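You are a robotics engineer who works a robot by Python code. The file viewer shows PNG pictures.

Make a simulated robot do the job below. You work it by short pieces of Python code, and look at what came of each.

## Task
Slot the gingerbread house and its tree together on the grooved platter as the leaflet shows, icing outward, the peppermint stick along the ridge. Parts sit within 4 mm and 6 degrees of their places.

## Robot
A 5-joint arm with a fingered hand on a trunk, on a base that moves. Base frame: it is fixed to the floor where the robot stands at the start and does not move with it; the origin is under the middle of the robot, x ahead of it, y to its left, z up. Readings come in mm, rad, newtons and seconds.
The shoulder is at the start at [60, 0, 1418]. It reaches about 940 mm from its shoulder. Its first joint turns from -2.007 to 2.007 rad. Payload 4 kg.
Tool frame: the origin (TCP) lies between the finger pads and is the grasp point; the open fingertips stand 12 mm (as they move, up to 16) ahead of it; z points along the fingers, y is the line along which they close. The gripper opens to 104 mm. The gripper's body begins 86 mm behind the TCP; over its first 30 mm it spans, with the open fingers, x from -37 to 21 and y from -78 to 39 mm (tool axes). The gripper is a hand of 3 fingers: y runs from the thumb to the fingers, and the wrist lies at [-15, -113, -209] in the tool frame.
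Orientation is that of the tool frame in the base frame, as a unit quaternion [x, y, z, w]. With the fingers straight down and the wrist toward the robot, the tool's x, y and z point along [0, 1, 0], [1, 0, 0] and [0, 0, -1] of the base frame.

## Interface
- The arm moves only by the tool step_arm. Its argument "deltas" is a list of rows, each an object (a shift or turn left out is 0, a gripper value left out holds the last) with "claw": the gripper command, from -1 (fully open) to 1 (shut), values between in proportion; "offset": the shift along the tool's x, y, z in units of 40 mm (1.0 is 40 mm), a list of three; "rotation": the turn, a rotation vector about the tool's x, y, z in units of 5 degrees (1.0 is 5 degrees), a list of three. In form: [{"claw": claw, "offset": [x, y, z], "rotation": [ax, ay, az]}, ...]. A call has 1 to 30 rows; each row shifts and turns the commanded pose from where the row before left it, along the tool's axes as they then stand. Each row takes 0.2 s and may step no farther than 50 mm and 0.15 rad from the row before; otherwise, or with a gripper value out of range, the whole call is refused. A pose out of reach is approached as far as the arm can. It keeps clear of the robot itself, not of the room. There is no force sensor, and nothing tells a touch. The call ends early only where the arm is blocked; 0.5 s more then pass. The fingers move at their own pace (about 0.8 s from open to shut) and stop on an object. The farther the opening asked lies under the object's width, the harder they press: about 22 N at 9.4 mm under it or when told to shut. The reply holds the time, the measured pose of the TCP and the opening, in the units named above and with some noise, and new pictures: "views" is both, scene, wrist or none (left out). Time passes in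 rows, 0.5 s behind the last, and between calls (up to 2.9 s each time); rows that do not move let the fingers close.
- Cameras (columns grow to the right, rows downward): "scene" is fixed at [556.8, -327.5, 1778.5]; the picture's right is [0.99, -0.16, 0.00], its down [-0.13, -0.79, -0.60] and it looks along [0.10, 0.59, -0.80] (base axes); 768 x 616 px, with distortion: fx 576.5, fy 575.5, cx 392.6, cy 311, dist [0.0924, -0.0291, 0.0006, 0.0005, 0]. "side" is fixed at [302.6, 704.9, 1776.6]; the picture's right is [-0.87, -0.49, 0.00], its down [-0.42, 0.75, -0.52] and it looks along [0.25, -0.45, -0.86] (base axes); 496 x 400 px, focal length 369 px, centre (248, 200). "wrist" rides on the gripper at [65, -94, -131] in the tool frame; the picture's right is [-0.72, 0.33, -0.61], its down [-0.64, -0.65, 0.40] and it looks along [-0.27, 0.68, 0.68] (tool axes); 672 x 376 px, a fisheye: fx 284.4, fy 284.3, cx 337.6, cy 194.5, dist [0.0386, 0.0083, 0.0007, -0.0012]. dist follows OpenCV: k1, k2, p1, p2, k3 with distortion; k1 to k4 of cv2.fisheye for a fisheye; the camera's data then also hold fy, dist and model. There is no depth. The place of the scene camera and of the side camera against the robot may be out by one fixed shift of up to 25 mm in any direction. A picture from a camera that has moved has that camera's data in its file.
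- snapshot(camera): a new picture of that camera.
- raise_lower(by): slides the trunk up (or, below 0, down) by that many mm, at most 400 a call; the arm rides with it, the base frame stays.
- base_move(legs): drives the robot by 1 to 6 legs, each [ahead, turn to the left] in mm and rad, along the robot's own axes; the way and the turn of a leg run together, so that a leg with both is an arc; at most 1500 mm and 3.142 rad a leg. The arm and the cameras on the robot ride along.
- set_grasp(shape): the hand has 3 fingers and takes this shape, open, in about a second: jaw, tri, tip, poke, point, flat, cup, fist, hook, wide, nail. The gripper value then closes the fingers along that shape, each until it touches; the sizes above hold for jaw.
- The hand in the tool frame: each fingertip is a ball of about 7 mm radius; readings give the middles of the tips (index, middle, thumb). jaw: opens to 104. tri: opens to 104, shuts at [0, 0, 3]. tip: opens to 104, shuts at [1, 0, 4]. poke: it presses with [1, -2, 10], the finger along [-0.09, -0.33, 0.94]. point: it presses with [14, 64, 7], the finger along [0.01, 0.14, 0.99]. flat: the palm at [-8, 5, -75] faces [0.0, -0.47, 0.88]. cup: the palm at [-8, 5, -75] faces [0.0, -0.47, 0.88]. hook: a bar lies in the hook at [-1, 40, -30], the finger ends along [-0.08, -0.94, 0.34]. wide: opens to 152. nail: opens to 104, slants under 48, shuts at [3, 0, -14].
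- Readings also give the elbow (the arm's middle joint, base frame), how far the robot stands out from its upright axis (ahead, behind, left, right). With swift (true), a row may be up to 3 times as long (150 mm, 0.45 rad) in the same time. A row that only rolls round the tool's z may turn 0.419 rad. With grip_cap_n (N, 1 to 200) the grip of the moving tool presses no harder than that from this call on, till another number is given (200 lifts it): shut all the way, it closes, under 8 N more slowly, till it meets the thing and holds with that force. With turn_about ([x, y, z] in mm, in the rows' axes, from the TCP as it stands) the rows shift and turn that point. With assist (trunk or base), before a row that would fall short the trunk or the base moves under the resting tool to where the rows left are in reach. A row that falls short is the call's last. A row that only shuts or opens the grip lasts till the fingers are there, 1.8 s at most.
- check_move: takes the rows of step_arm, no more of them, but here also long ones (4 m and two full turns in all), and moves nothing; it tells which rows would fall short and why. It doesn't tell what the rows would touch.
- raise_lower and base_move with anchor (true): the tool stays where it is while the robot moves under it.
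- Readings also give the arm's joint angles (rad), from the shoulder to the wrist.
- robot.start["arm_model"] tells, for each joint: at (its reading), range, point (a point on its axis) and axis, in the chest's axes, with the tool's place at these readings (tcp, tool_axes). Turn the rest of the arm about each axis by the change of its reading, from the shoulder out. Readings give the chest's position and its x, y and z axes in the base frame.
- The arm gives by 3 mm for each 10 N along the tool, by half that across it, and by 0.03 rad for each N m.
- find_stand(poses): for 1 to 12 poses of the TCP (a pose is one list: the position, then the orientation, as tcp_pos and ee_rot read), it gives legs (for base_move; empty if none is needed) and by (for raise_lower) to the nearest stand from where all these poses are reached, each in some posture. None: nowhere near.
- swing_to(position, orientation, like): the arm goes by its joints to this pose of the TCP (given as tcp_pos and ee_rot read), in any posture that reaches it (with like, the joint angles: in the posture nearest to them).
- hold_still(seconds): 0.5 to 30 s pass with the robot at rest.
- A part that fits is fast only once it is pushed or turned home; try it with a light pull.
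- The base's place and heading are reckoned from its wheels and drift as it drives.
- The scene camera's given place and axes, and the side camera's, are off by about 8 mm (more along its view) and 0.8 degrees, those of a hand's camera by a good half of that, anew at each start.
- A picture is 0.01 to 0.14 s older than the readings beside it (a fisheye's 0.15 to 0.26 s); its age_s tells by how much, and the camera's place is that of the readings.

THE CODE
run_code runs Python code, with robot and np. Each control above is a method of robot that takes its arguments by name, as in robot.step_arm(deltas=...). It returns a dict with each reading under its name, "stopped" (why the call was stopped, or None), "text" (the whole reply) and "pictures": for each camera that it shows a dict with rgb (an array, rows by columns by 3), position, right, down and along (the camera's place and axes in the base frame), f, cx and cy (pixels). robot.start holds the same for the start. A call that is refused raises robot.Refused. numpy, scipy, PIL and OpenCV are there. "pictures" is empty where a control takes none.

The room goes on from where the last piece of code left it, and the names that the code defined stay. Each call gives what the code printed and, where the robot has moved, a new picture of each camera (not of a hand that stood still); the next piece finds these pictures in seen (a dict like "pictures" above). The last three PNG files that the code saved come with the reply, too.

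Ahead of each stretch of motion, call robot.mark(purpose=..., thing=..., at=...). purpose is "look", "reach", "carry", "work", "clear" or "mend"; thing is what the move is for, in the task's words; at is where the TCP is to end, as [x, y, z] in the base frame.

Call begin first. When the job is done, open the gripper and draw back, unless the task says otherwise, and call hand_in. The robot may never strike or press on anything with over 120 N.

Request:
begin()

```text
The code runs in /workdir/runs/start0.
time: 0.0
tcp_pos: [344.3, 26.5, 955.5]
ee_rot: [0.685, 0.686, 0.19, 0.155]
grip_width: 103.6
shape: jaw
fingertips: [[6.2, 57.7, 3.1], [-11.7, 58.8, 3.5], [0.2, -58.8, 1.8]]
joint angles: [-0.037, 1.684, 0.0, 2.328, 0.0, -2.011, 0.052]
elbow: [394.5, 11.0, 1342.1]
trunk travel left (down, up): [-931.0, 59.0]
robot x, y, heading: [-0.3, -1.8, 0.001]
stands out: [465.0, 286.0, 326.0, 326.0]
chest position: [1.0, 0.7, 1418.5]
chest axes: [[1.0, 0.0, 0.0], [0.0, 1.0, -0.0001], [0.0, 0.0001, 1.0]]
at 0 s; pictures: scene, wrist, side
```

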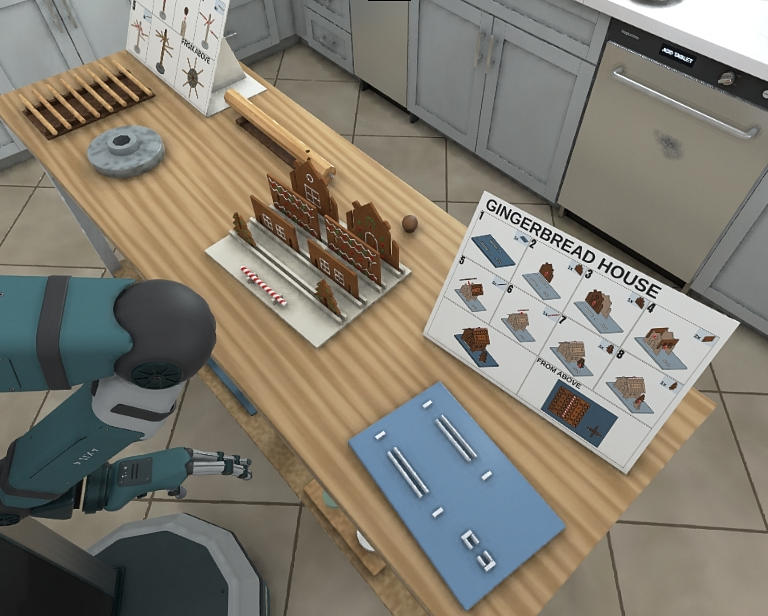

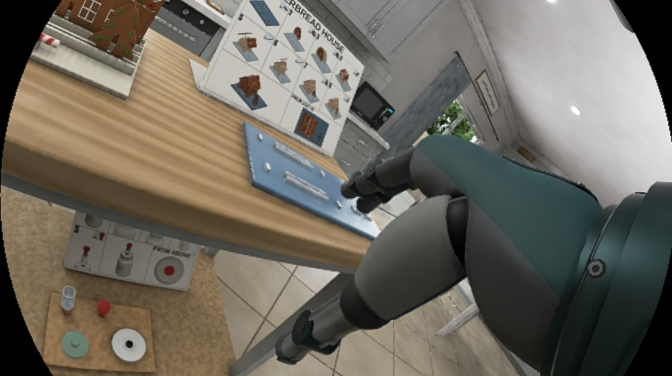

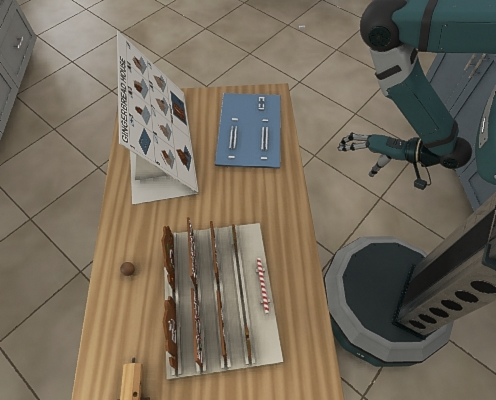

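```python
import numpy as np, cv2, json
from PIL import Image
st=robot.start
print(st.keys())
for k,v in st.items():
    if k not in('pictures','text'): print(k,v)
for n,p in st['pictures'].items():
    print(n,{k:(v if k!='rgb' else v.shape) for k,v in p.items()})
def crop(img,box,s,name):
    x0,y0,x1,y1=box
    im=Image.fromarray(np.asarray(img,dtype=np.uint8)).crop(box).resize((int((x1-x0)*s),int((y1-y0)*s)),Image.LANCZOS)
    im.save(name)
sc=st['pictures']['scene']['rgb']
crop(sc,(415,180,750,485),4,'a.png')
crop(sc,(195,140,425,355),5,'b.png')
crop(sc,(340,370,580,616),5,'c.png')
```

```text
dict_keys(['stopped', 'text', 'time', 'tcp_pos', 'ee_rot', 'grip_width', 'shape', 'fingertips', 'joint angles', 'elbow', 'trunk travel left (down, up)', 'robot x, y, heading', 'stands out', 'chest position', 'chest axes', 'pictures', 'arm_model'])
stopped None
time 0.0
tcp_pos [344.3, 26.5, 955.5]
ee_rot [0.685, 0.686, 0.19, 0.155]
grip_width 103.6
shape jaw
fingertips [[6.2, 57.7, 3.1], [-11.7, 58.8, 3.5], [0.2, -58.8, 1.8]]
joint angles [-0.037, 1.684, 0.0, 2.328, 0.0, -2.011, 0.052]
elbow [394.5, 11.0, 1342.1]
trunk travel left (down, up) [-931.0, 59.0]
robot x, y, heading [-0.3, -1.8, 0.001]
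stands out [465.0, 286.0, 326.0, 326.0]
chest position [1.0, 0.7, 1418.5]
chest axes [[1.0, 0.0, 0.0], [0.0, 1.0, -0.0001], [0.0, 0.0001, 1.0]]
arm_model {'at': [-0.0363, 1.68477, 0.0, 2.32827, 0.0, -2.0101, 0.05288], 'range': [[-1.95477, 1.95477], [-0.31416, 2.70526], [0.0, 0.0], [0.03491, 2.56563], [0.0, 0.0], [-2.00713, 2.00713], [-3.00197, 3.00197]], 'point': [[60.0, -0.1, -99.9], [60.0, -0.1, 0.1], [161.0, 3.5, -11.5], [392.7, 12.0, -75.6], [329.9, 9.7, -177.3], [145.5, 3.0, -332.5], [209.0, 5.3, -361.9]], 'axis': [[0.0, 0.0001, -1.0], [-0.0362, 0.9993, 0.0001], [0.0, 0.0, 0.0], [-0.0362, 0.9993, 0.0001], [0.0, 0.0, 0.0], [-0.0362, 0.9993, 0.0001], [0.9075, 0.0329, -0.4188]], 'slides': [False, False, False, False, False, False, False], 'tcp': [344.1, 27.2, -462.4], 'tool_axes': [[-0.014, 0.9987, 0.0481], [0.8815, -0.0104, 0.4722], [0.4721, 0.0491, -0.8802]]}
scene {'position': array([ 556.8, -327.5, 1778.5]), 'right': array([ 0.9871, -0.16  ,  0.    ]), 'down': array([-0.1283, -0.7915, -0.5975]), 'along': array([ 0.0956,  0.5898, -0.8018]), 'f': 576.5, 'cx': 392.6, 'cy': 311.0, 'fy': 575.5, 'dist': array([ 0.0924, -0.0291,  0.0006,  0.0005,  0.    ]), 'model': 'radial', 'age_s': 0.045, 'rgb': (616, 768, 3)}
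wrist {'position': array([ 199. ,   87.1, 1029.9]), 'right': array([ 0.008 , -0.7513,  0.6599]), 'down': array([-0.3746, -0.6142, -0.6947]), 'along': array([ 0.9272, -0.2417, -0.2864]), 'f': 284.4, 'cx': 337.6, 'cy': 194.5, 'fy': 284.3, 'dist': array([ 0.0386,  0.0083,  0.0007, -0.0012]), 'model': 'fisheye', 'age_s': 0.201, 'rgb': (376, 672, 3)}
side {'position': array([ 302.6,  704.9, 1776.6]), 'right': array([-0.8723, -0.489 ,  0.    ]), 'down': array([-0.4192,  0.7477, -0.515 ]), 'along': array([ 0.2518, -0.4492, -0.8572]), 'f': 368.6, 'cx': 248.0, 'cy': 200.0, 'age_s': 0.026, 'rgb': (400, 496, 3)}
at 0 s; pictures: a.png, b.png, c.png
```

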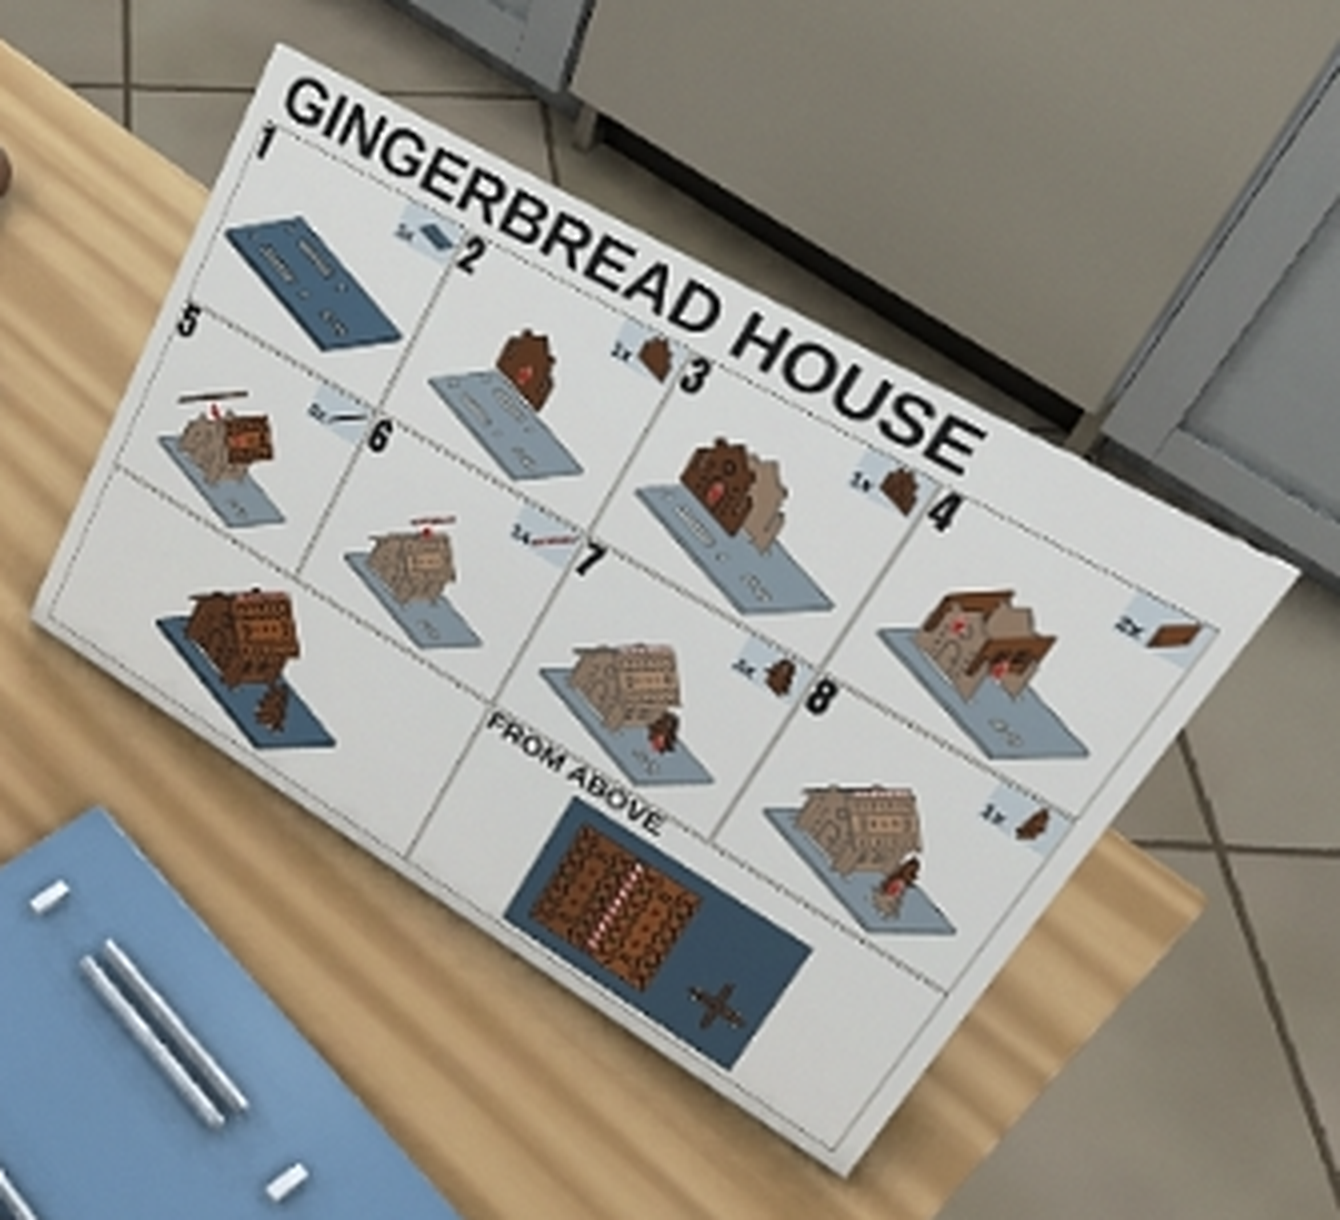

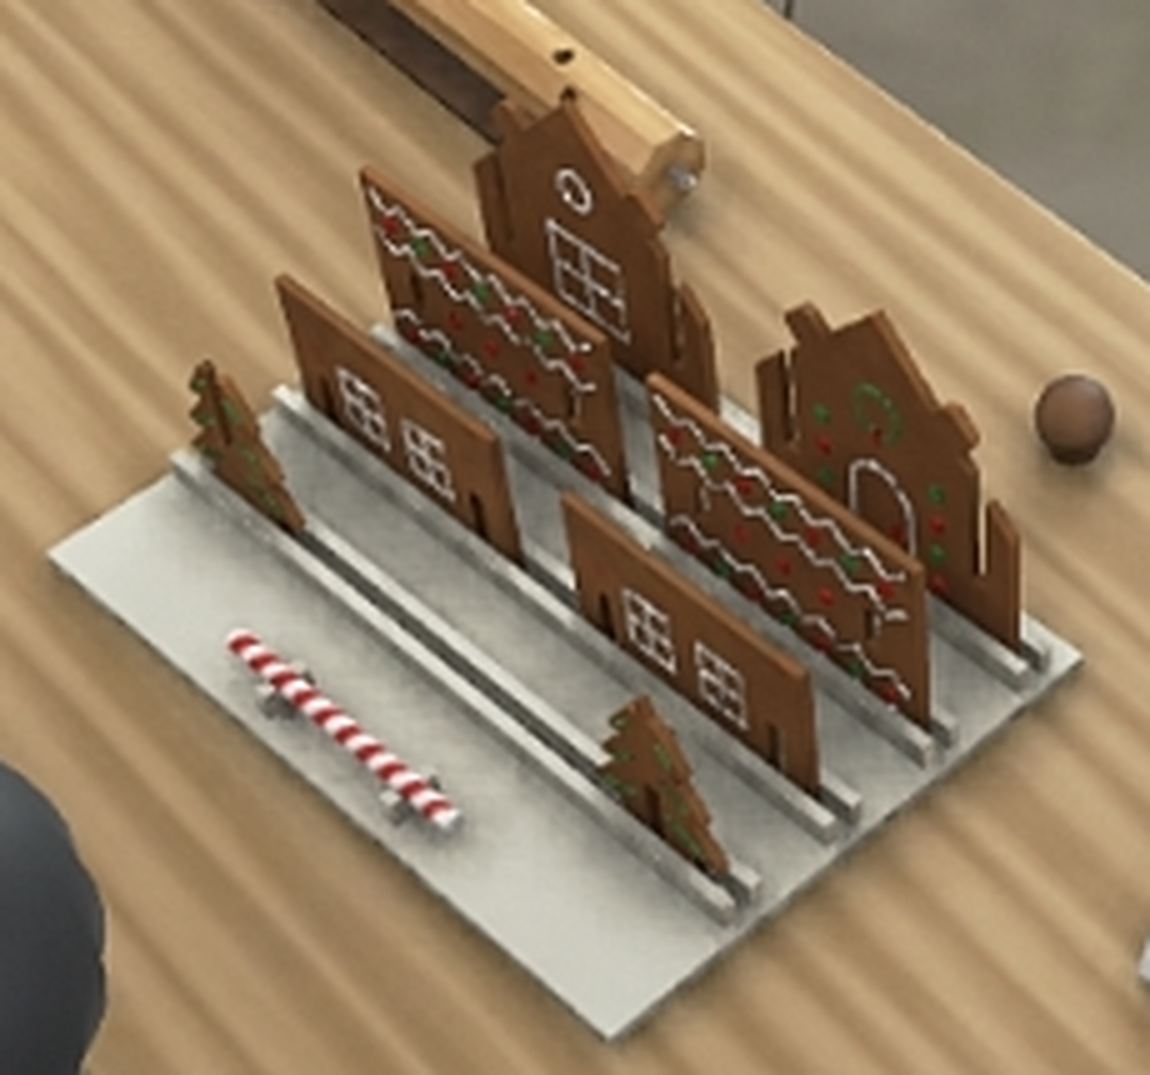

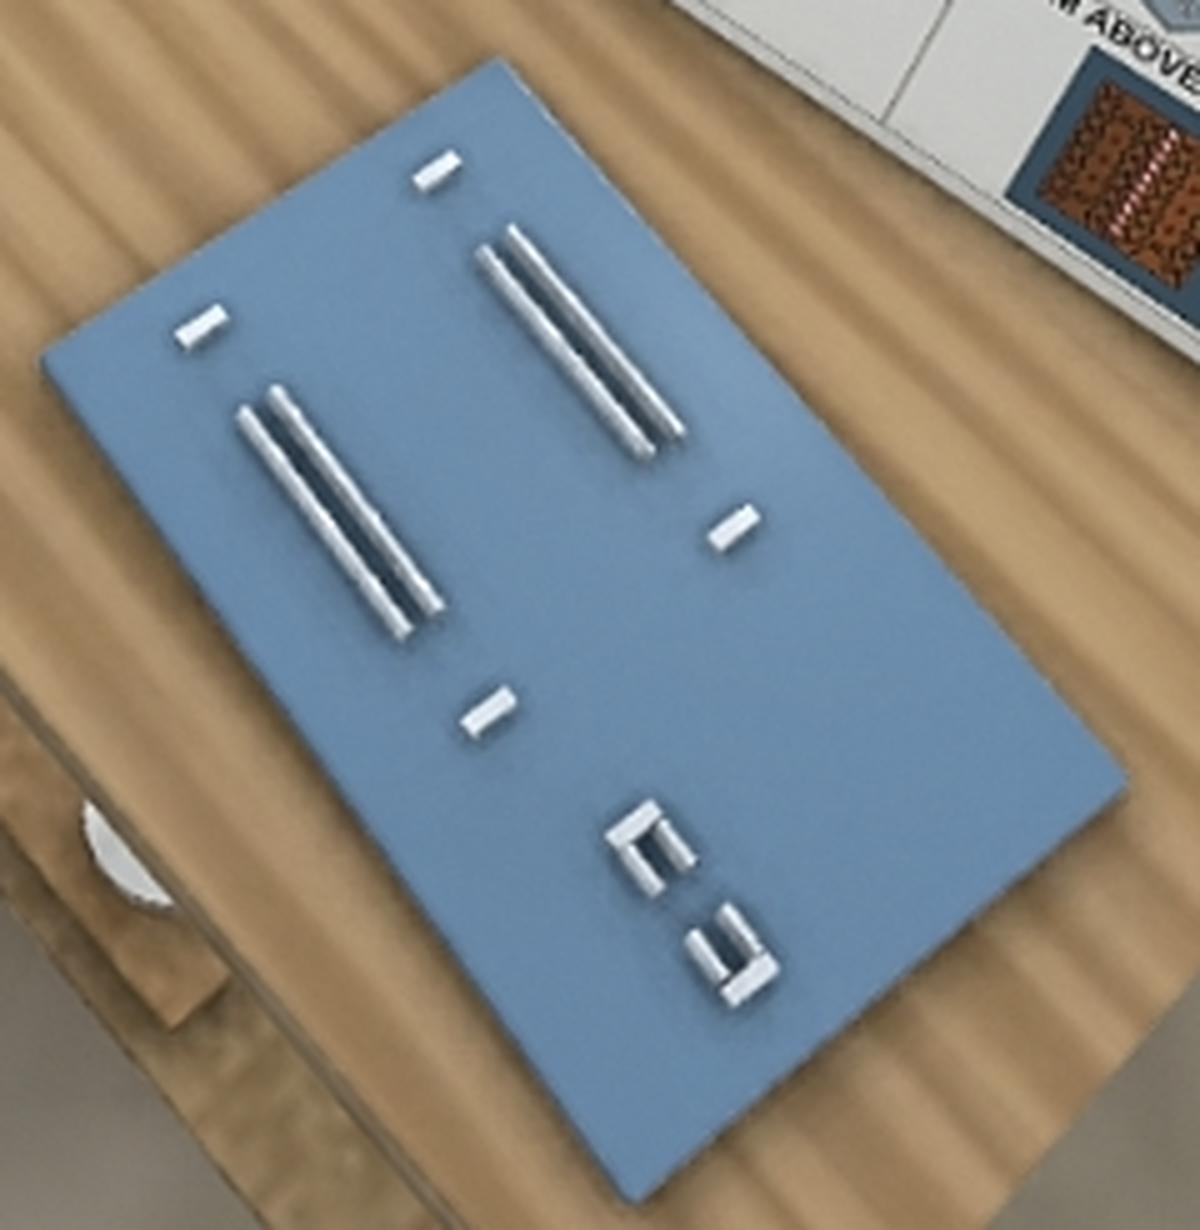

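```python
def avg(cam,n=8):
    ims=[];p=None
    for i in range(n):
        r=robot.snapshot(camera=cam)
        p=r['pictures'][cam]
        ims.append(p['rgb'].astype(np.float32))
    p=dict(p); p['rgb']=np.mean(ims,0); p['std']=np.std(ims,0).mean()
    return p,r
S0,r=avg('scene',12); D0,r=avg('side',12); W0,r=avg('wrist',8)
print(S0['std'],D0['std'],W0['std'], r['text'])
np.save('S0.npy',S0['rgb']);np.save('D0.npy',D0['rgb']);np.save('W0.npy',W0['rgb'])
def crop(img,box,s,name,gam=1.0):
    x0,y0,x1,y1=box
    a=np.asarray(img,dtype=np.float32)[y0:y1,x0:x1]
    a=cv2.resize(a,None,fx=s,fy=s,interpolation=cv2.INTER_CUBIC)
    a=255*(np.clip(a,0,255)/255)**gam
    Image.fromarray(a.astype(np.uint8)).save(name)
# rectify leaflet
src=np.float32([[415+277/4,180+42/4],[415+1301/4,180+570/4],[415+847/4,180+1178/4],[415+32/4,180+620/4]])-0.5
dst=np.float32([[0,0],[1800,0],[1800,1400],[0,1400]])
H=cv2.getPerspectiveTransform(src,dst)
L=cv2.warpPerspective(S0['rgb'],H,(1800,1400),flags=cv2.INTER_CUBIC)
Image.fromarray(np.clip(L,0,255).astype(np.uint8)).save('a.png')
crop(D0['rgb'],(150,205,295,390),7,'b.png',0.8)
crop(D0['rgb'],(205,85,295,175),10,'c.png')
```

```text
0.7486113 0.7166695 5.3515697 taken
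at 0 s; pictures: a.png, b.png, c.png
```

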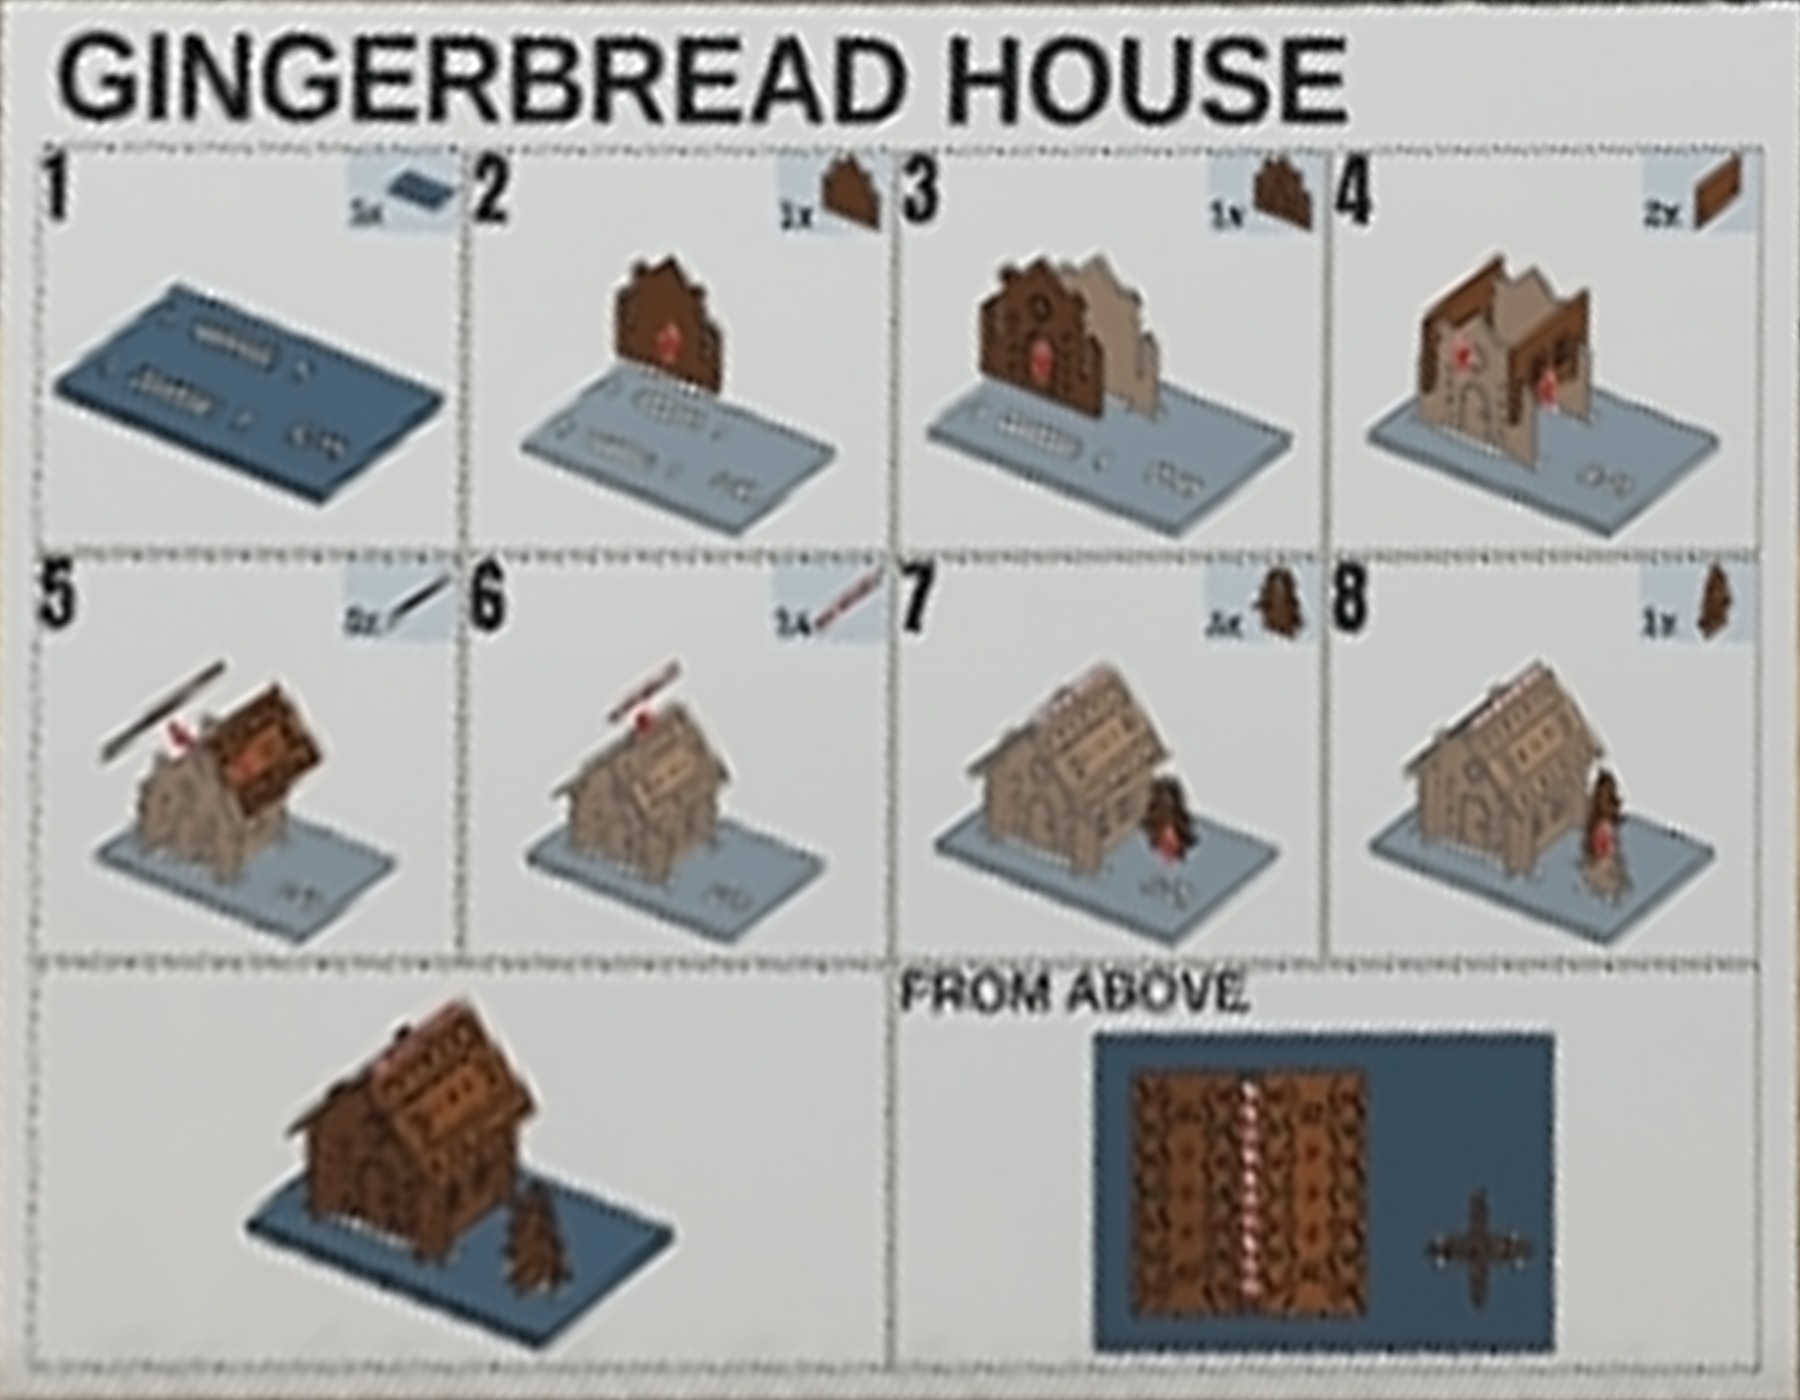

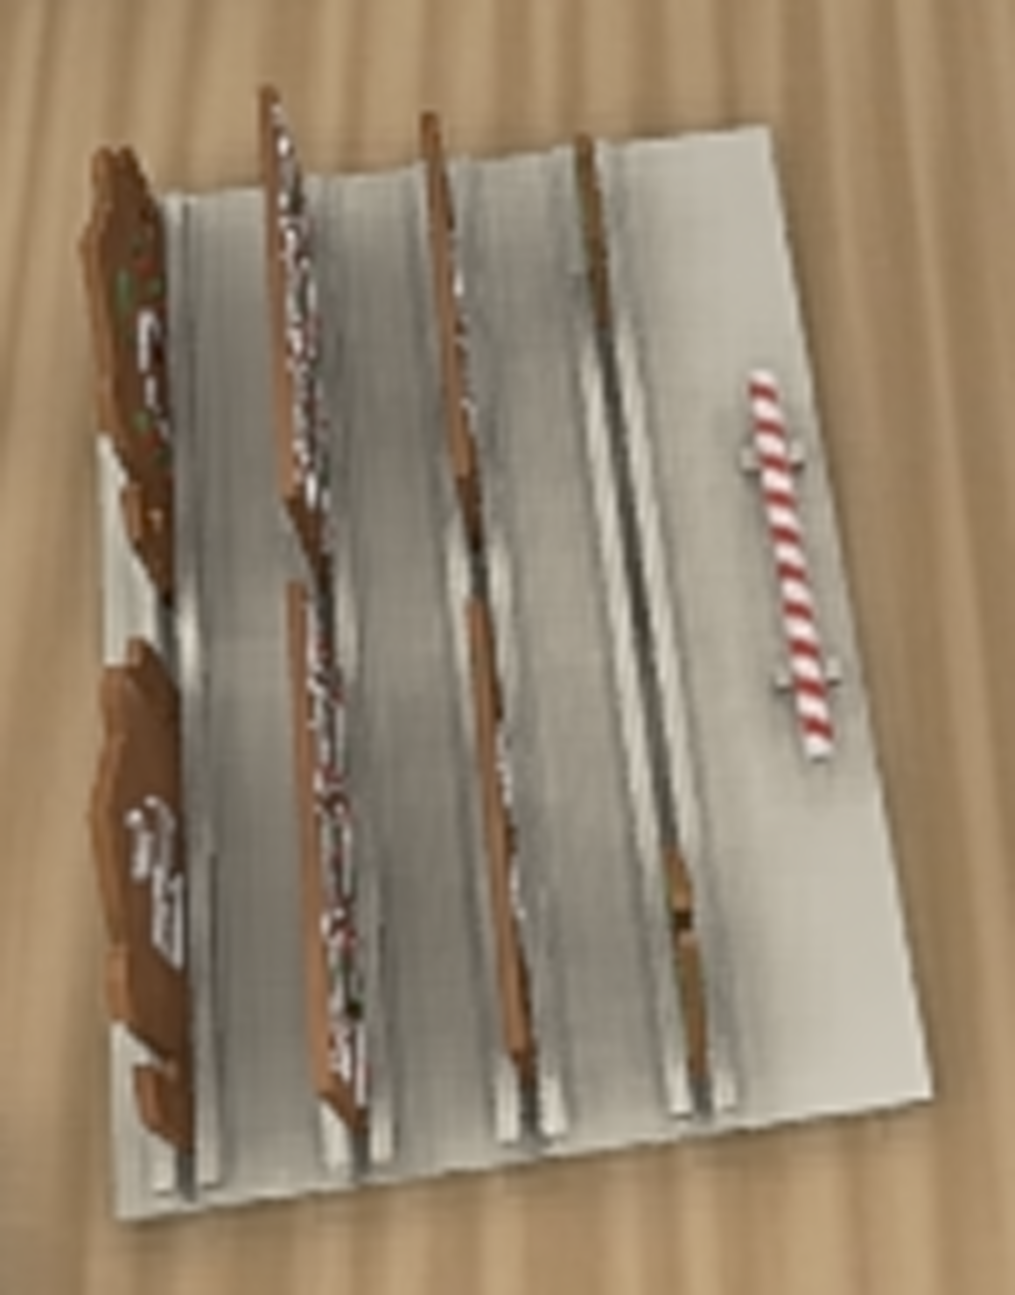

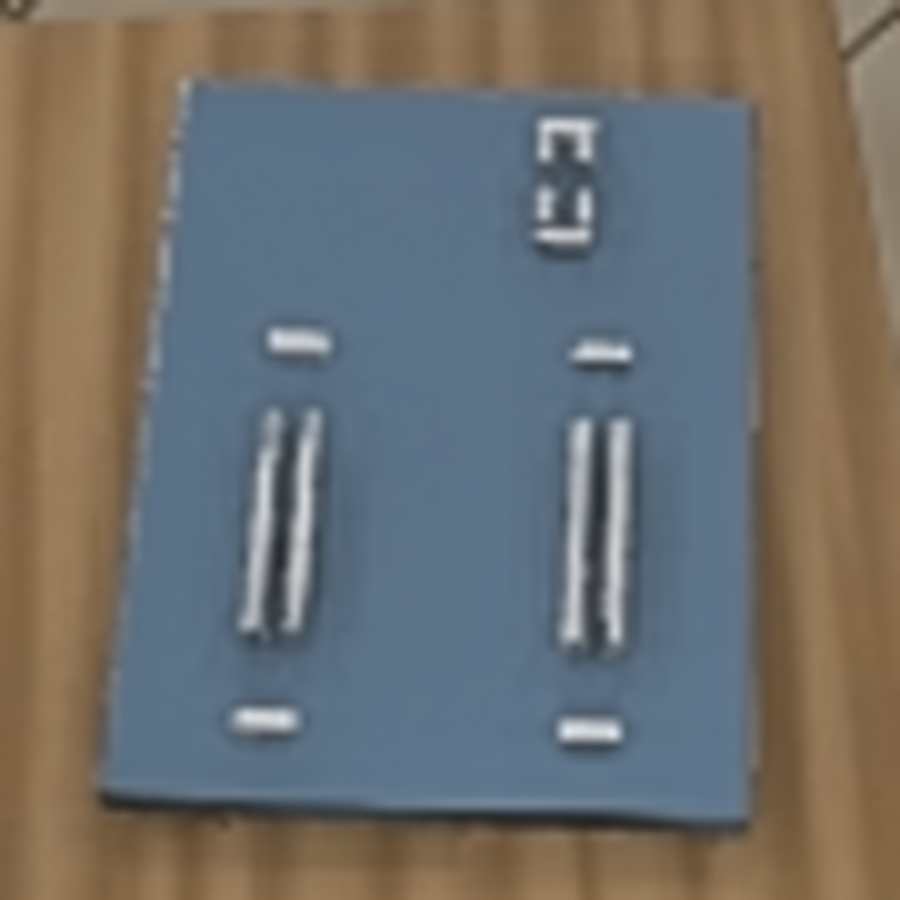

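```python
from scipy.spatial.transform import Rotation as Rot
from scipy.optimize import least_squares
np.set_printoptions(precision=3,suppress=True,linewidth=160)
class Cam:
    def __init__(s,p):
        s.pos=np.array(p['position'],float)
        R=np.stack([p['right'],p['down'],p['along']],1).astype(float)
        u,_,vt=np.linalg.svd(R); s.R=u@vt
        s.f=p['f']; s.fy=p.get('fy',p['f']); s.cx=p['cx']; s.cy=p['cy']
        s.dist=np.array(p.get('dist',[0,0,0,0,0]),float); s.model=p.get('model','radial')
    def copy(s):
        import copy; return copy.deepcopy(s)
    def moved(s,d):
        import copy; c=copy.copy(s); c.pos=s.pos+np.array(d[:3]); c.R=Rot.from_rotvec(np.radians(d[3:6])).as_matrix()@s.R; return c
    def proj(s,P):
        P=np.asarray(P,float); q=(P-s.pos)@s.R
        if s.model=='fisheye':
            r=np.hypot(q[...,0],q[...,1])+1e-12; th=np.arctan2(r,q[...,2]); k=s.dist
            td=th*(1+k[0]*th**2+k[1]*th**4+k[2]*th**6+k[3]*th**8)
            x=q[...,0]/r*td; y=q[...,1]/r*td
        else:
            a=q[...,0]/q[...,2]; b=q[...,1]/q[...,2]; r2=a*a+b*b; k=s.dist
            m=1+k[0]*r2+k[1]*r2**2+k[4]*r2**3
            x=a*m+2*k[2]*a*b+k[3]*(r2+2*a*a); y=b*m+k[2]*(r2+2*b*b)+2*k[3]*a*b
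        return np.stack([s.f*x+s.cx,s.fy*y+s.cy],-1)
    def ray(s,uv):
        uv=np.asarray(uv,float); x=(uv[...,0]-s.cx)/s.f; y=(uv[...,1]-s.cy)/s.fy; k=s.dist
        if s.model=='fisheye':
            td=np.hypot(x,y)+1e-12; th=td.copy()
            for i in range(20): th=td/(1+k[0]*th**2+k[1]*th**4+k[2]*th**6+k[3]*th**8)
            d=np.stack([x/td*np.sin(th),y/td*np.sin(th),np.cos(th)],-1)
        else:
            a=x.copy();b=y.copy()
            for i in range(20):
                r2=a*a+b*b; m=1+k[0]*r2+k[1]*r2**2+k[4]*r2**3
                a,b=(x-2*k[2]*a*b-k[3]*(r2+2*a*a))/m,(y-k[2]*(r2+2*b*b)-2*k[3]*a*b)/m
            d=np.stack([a,b,np.ones_like(a)],-1); d/=np.linalg.norm(d,axis=-1,keepdims=True)
        return d@s.R.T
    def plane(s,uv,p0,n):
        d=s.ray(uv); n=np.array(n,float); t=((np.array(p0,float)-s.pos)@n)/(d@n)
        return s.pos+d*np.asarray(t)[...,None]
def tri(obs):
    A=np.zeros((3,3));b=np.zeros(3)
    for c,uv in obs:
        d=c.ray(uv); M=np.eye(3)-np.outer(d,d); A+=M; b+=M@c.pos
    P=np.linalg.solve(A,b)
    return P,[c.proj(P)-uv for c,uv in obs]
def px(X,Y,x0,y0,s): return np.array([x0+(X+.5)/s-.5,y0+(Y+.5)/s-.5])
CS=Cam(S0);CD=Cam(D0);CW=Cam(W0)
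sp=lambda X,Y:px(X,Y,340,370,5); dp=lambda X,Y:px(X,Y,205,85,10)
sr=lambda X,Y:px(X,Y,195,140,5); dr=lambda X,Y:px(X,Y,150,205,7)
pairs={'pFL':(sp(497,58),dp(103,790)),'pNL':(sp(42,358),dp(750,815)),'pNR':(sp(635,1197),dp(755,103)),'pFR':(sp(1127,778),dp(187,80)),
'sFL':(sp(437,171),dp(267,720)),'sNL':(sp(202,327),dp(590,731)),'sFR':(sp(733,527),dp(299,341)),'sNR':(sp(488,711),dp(603,352)),
'tL':(sp(634,820),dp(563,236)),'tR':(sp(750,980),dp(568,126)),
'rNL':(sr(48,552),dr(932,1095)),'rNR':(sr(610,1035),dr(768,127)),
'stL':(sr(236,636),dr(818,750)),'stR':(sr(452,820),dr(762,375)),
'wLL':(sr(281,277),dr(515,1050)),'wLR':(sr(494,435),dr(476,600)),'wRL':(sr(569,493),dr(462,478)),'wRR':(sr(804,668),dr(429,115)),
'fLL':(sr(365,170),dr(322,1095)),'fLR':(sr(603,336),dr(295,583)),'fRL':(sr(654,376),dr(290,495)),'fRR':(sr(919,562),dr(268,88)),
'gL':(sr(570,98),dr(99,815)),'gR':(sr(877,314),dr(88,245)),'ball':(sr(1074,418),np.array([127.5,268.5]))}
T={}
for k,(a,b) in pairs.items():
    P,e=tri([(CS,a),(CD,b)]); T[k]=P; print(k,P,e[0],e[1])
d=lambda a,b:(round(np.linalg.norm(T[a]-T[b]),1),round(np.degrees(np.arctan2(*(T[b]-T[a])[[1,0]])),1))
for a,b in [('pNL','pFL'),('pNR','pFR'),('pNR','pNL'),('pFR','pFL'),('sNL','sFL'),('sNR','sFR'),('sNR','sNL'),('sFR','sFL'),('tR','tL'),('rNR','rNL'),('stR','stL'),('wLR','wLL'),('wRR','wRL'),('fLR','fLL'),('fRR','fRL'),('gR','gL')]: print(a,b,d(a,b))
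crop(W0['rgb'],(0,0,400,260),4,'a.png',0.8)
```

```text
pFL [720.034 168.809 874.433] [-0.699  0.374] [-0.435 -0.179]
pNL [545.481  81.351 874.249] [-1.379  0.602] [-0.785 -0.224]
pNR [ 680.413 -189.514  875.346] [-1.76   0.908] [-0.75  -0.252]
pFR [ 854.827 -103.069  876.118] [-0.691  0.371] [-0.31  -0.153]
sFL [688.531 125.132 879.962] [-1.082  0.555] [-0.644 -0.251]
sNL [600.019  80.981 880.356] [-1.002  0.468] [-0.571 -0.184]
sFR [757.083 -12.891 881.512] [-0.71   0.376] [-0.362 -0.154]
sNR [668.218 -56.868 881.755] [-0.837  0.42 ] [-0.412 -0.144]
tL [703.892 -94.943 883.18 ] [-1.07   0.548] [-0.503 -0.188]
tR [ 726.767 -142.042  882.066] [-0.838  0.436] [-0.373 -0.143]
rNL [294.52  564.151 868.58 ] [-1.59   0.382] [-1.408 -0.414]
rNR [508.392 279.577 871.227] [-1.433  0.583] [-0.99  -0.299]
stL [376.141 488.327 886.166] [-1.108  0.34 ] [-0.926 -0.267]
stR [457.506 378.396 887.426] [-1.175  0.436] [-0.891 -0.263]
wLL [409.112 626.485 950.621] [-1.277  0.441] [-1.266 -0.405]
wLR [490.641 516.723 954.143] [-1.442  0.598] [-1.291 -0.426]
wRL [517.33  483.079 951.195] [-1.519  0.662] [-1.316 -0.444]
wRR [597.72  374.529 956.095] [-1.312  0.649] [-1.023 -0.377]
fLL [448.818 665.862 969.41 ] [-1.084  0.432] [-1.145 -0.375]
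fLR [538.824 544.681 974.336] [-1.258  0.598] [-1.185 -0.413]
fRL [556.9   520.811 972.498] [-1.216  0.595] [-1.117 -0.397]
fRR [645.537 401.481 976.911] [-1.297  0.713] [-1.054 -0.421]
gL [ 537.8    637.553 1017.73 ] [-1.404  0.716] [-1.511 -0.527]
gR [ 644.888  493.131 1018.272] [-0.662  0.394] [-0.612 -0.244]
ball [736.798 563.631 879.656] [-0.748  0.475] [-0.719 -0.284]
pNL pFL (np.float64(195.2), np.float64(26.6))
pNR pFR (np.float64(194.7), np.float64(26.4))
pNR pNL (np.float64(302.6), np.float64(116.5))
pFR pFL (np.float64(303.5), np.float64(116.4))
sNL sFL (np.float64(98.9), np.float64(26.5))
sNR sFR (np.float64(99.2), np.float64(26.3))
sNR sNL (np.float64(153.8), np.float64(116.3))
sFR sFL (np.float64(154.1), np.float64(116.4))
tR tL (np.float64(52.4), np.float64(115.9))
rNR rNL (np.float64(356.0), np.float64(126.9))
stR stL (np.float64(136.8), np.float64(126.5))
wLR wLL (np.float64(136.8), np.float64(126.6))
wRR wRL (np.float64(135.2), np.float64(126.5))
fLR fLL (np.float64(151.0), np.float64(126.6))
fRR fRL (np.float64(148.7), np.float64(126.6))
gR gL (np.float64(179.8), np.float64(126.6))
at 0 s; pictures: a.png
```

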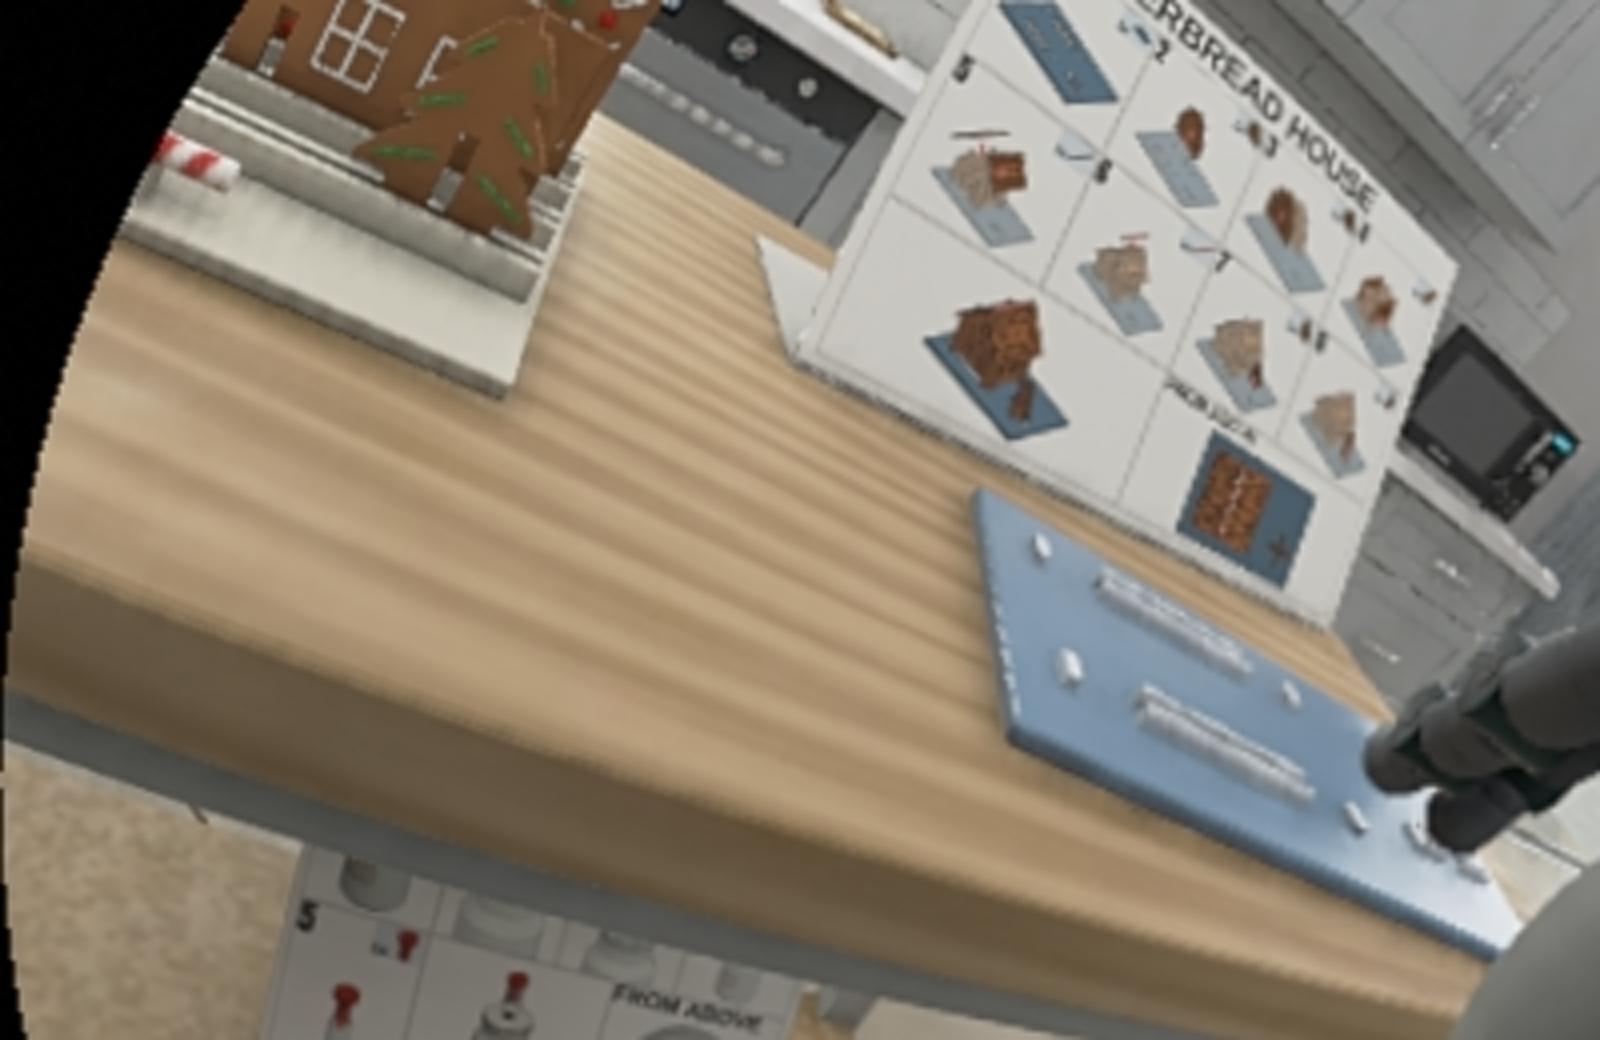

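```python
def rect(cam,img,o,ex,ey,xr,yr,s,grid=10,gam=0.8,lab=True):
    xs=np.arange(xr[0],xr[1],1/s); ys=np.arange(yr[1],yr[0],-1/s)
    X,Y=np.meshgrid(xs,ys); P=np.array(o)+X[...,None]*np.array(ex)+Y[...,None]*np.array(ey)
    uv=cam.proj(P).astype(np.float32)
    if cam.model!='fisheye':
        q=(P-cam.pos)@cam.R; bad=(q[...,2]<=0)|(np.hypot(q[...,0],q[...,1])>1.2*q[...,2]); uv[bad]=-10
    a=cv2.remap(np.asarray(img,np.float32),uv[...,0],uv[...,1],cv2.INTER_CUBIC)
    a=(255*(np.clip(a,0,255)/255)**gam).astype(np.uint8).copy()
    if grid:
        ov=a.copy()
        for x in np.arange(np.ceil(xr[0]/grid)*grid,xr[1],grid):
            c=int(round((x-xr[0])*s)); cv2.line(ov,(c,0),(c,a.shape[0]),(0,255,255),1)
        for y in np.arange(np.ceil(yr[0]/grid)*grid,yr[1],grid):
            c=int(round((yr[1]-y)*s)); cv2.line(ov,(0,c),(a.shape[1],c),(0,255,255),1)
        a=cv2.addWeighted(a,0.78,ov,0.22,0)
        st=grid*(1 if grid*s>=45 else 2)
        for x in np.arange(np.ceil(xr[0]/st)*st,xr[1],st):
            cv2.putText(a,str(int(x)),(int((x-xr[0])*s)+1,12),0,0.4,(255,255,0),1)
        for y in np.arange(np.ceil(yr[0]/st)*st,yr[1],st):
            cv2.putText(a,str(int(y)),(1,int((yr[1]-y)*s)-2),0,0.4,(255,255,0),1)
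    return a
def sv(a,n): Image.fromarray(a).save(n)
def uvec(deg): return np.array([np.cos(np.radians(deg)),np.sin(np.radians(deg)),0])
Z=np.array([0,0,1.])
rn=uvec(36.6); ru=uvec(36.6-90)  # ru to the right
ro=(T['rNL']+T['rNR'])/2
for k in ['rNL','rNR','stL','stR','wLL','wLR','wRL','wRR','fLL','fLR','fRL','fRR','gL','gR','ball']:
    v=T[k]-ro; print(k,np.round([v@ru,v@rn,v[2]],1))
a=rect(CS,S0['rgb'],[0,0,863],[0,-1,0],[1,0,0],(-1400,600),(-400,1400),0.6,100)
b=rect(CD,D0['rgb'],[0,0,863],[0,-1,0],[1,0,0],(-1400,600),(-400,1400),0.6,100)
sv(a,'a.png');sv(b,'b.png')
a=rect(CD,D0['rgb'],[0,0,0],[0,-1,0],[1,0,0],(-1400,2000),(-1200,2400),0.3,200)
b=rect(CS,S0['rgb'],[0,0,0],[0,-1,0],[1,0,0],(-1400,1000),(-1200,2400),0.3,200)
sv(np.hstack([a,b]),'c.png')
```

```text
rNL [-178.    -1.    -1.3]
rNR [178.    1.    1.3]
stL [-68.5  19.3  16.3]
stR [68.3 19.1 17.5]
wLL [-159.7  128.1   80.7]
wLR [-23.  128.2  84.2]
wRL [ 19.9 129.5  81.3]
wRR [155.  129.3  86.2]
fLL [-167.6  183.5   99.5]
fLR [-16.7 183.5 104.4]
fRL [ 13.2 183.8 102.6]
fRR [161.9 183.8 107. ]
gL [-91.9 238.1 147.8]
gR [ 87.9 237.9 148.4]
ball [ 86.1 353.7   9.8]
at 0 s; pictures: a.png, b.png, c.png
```

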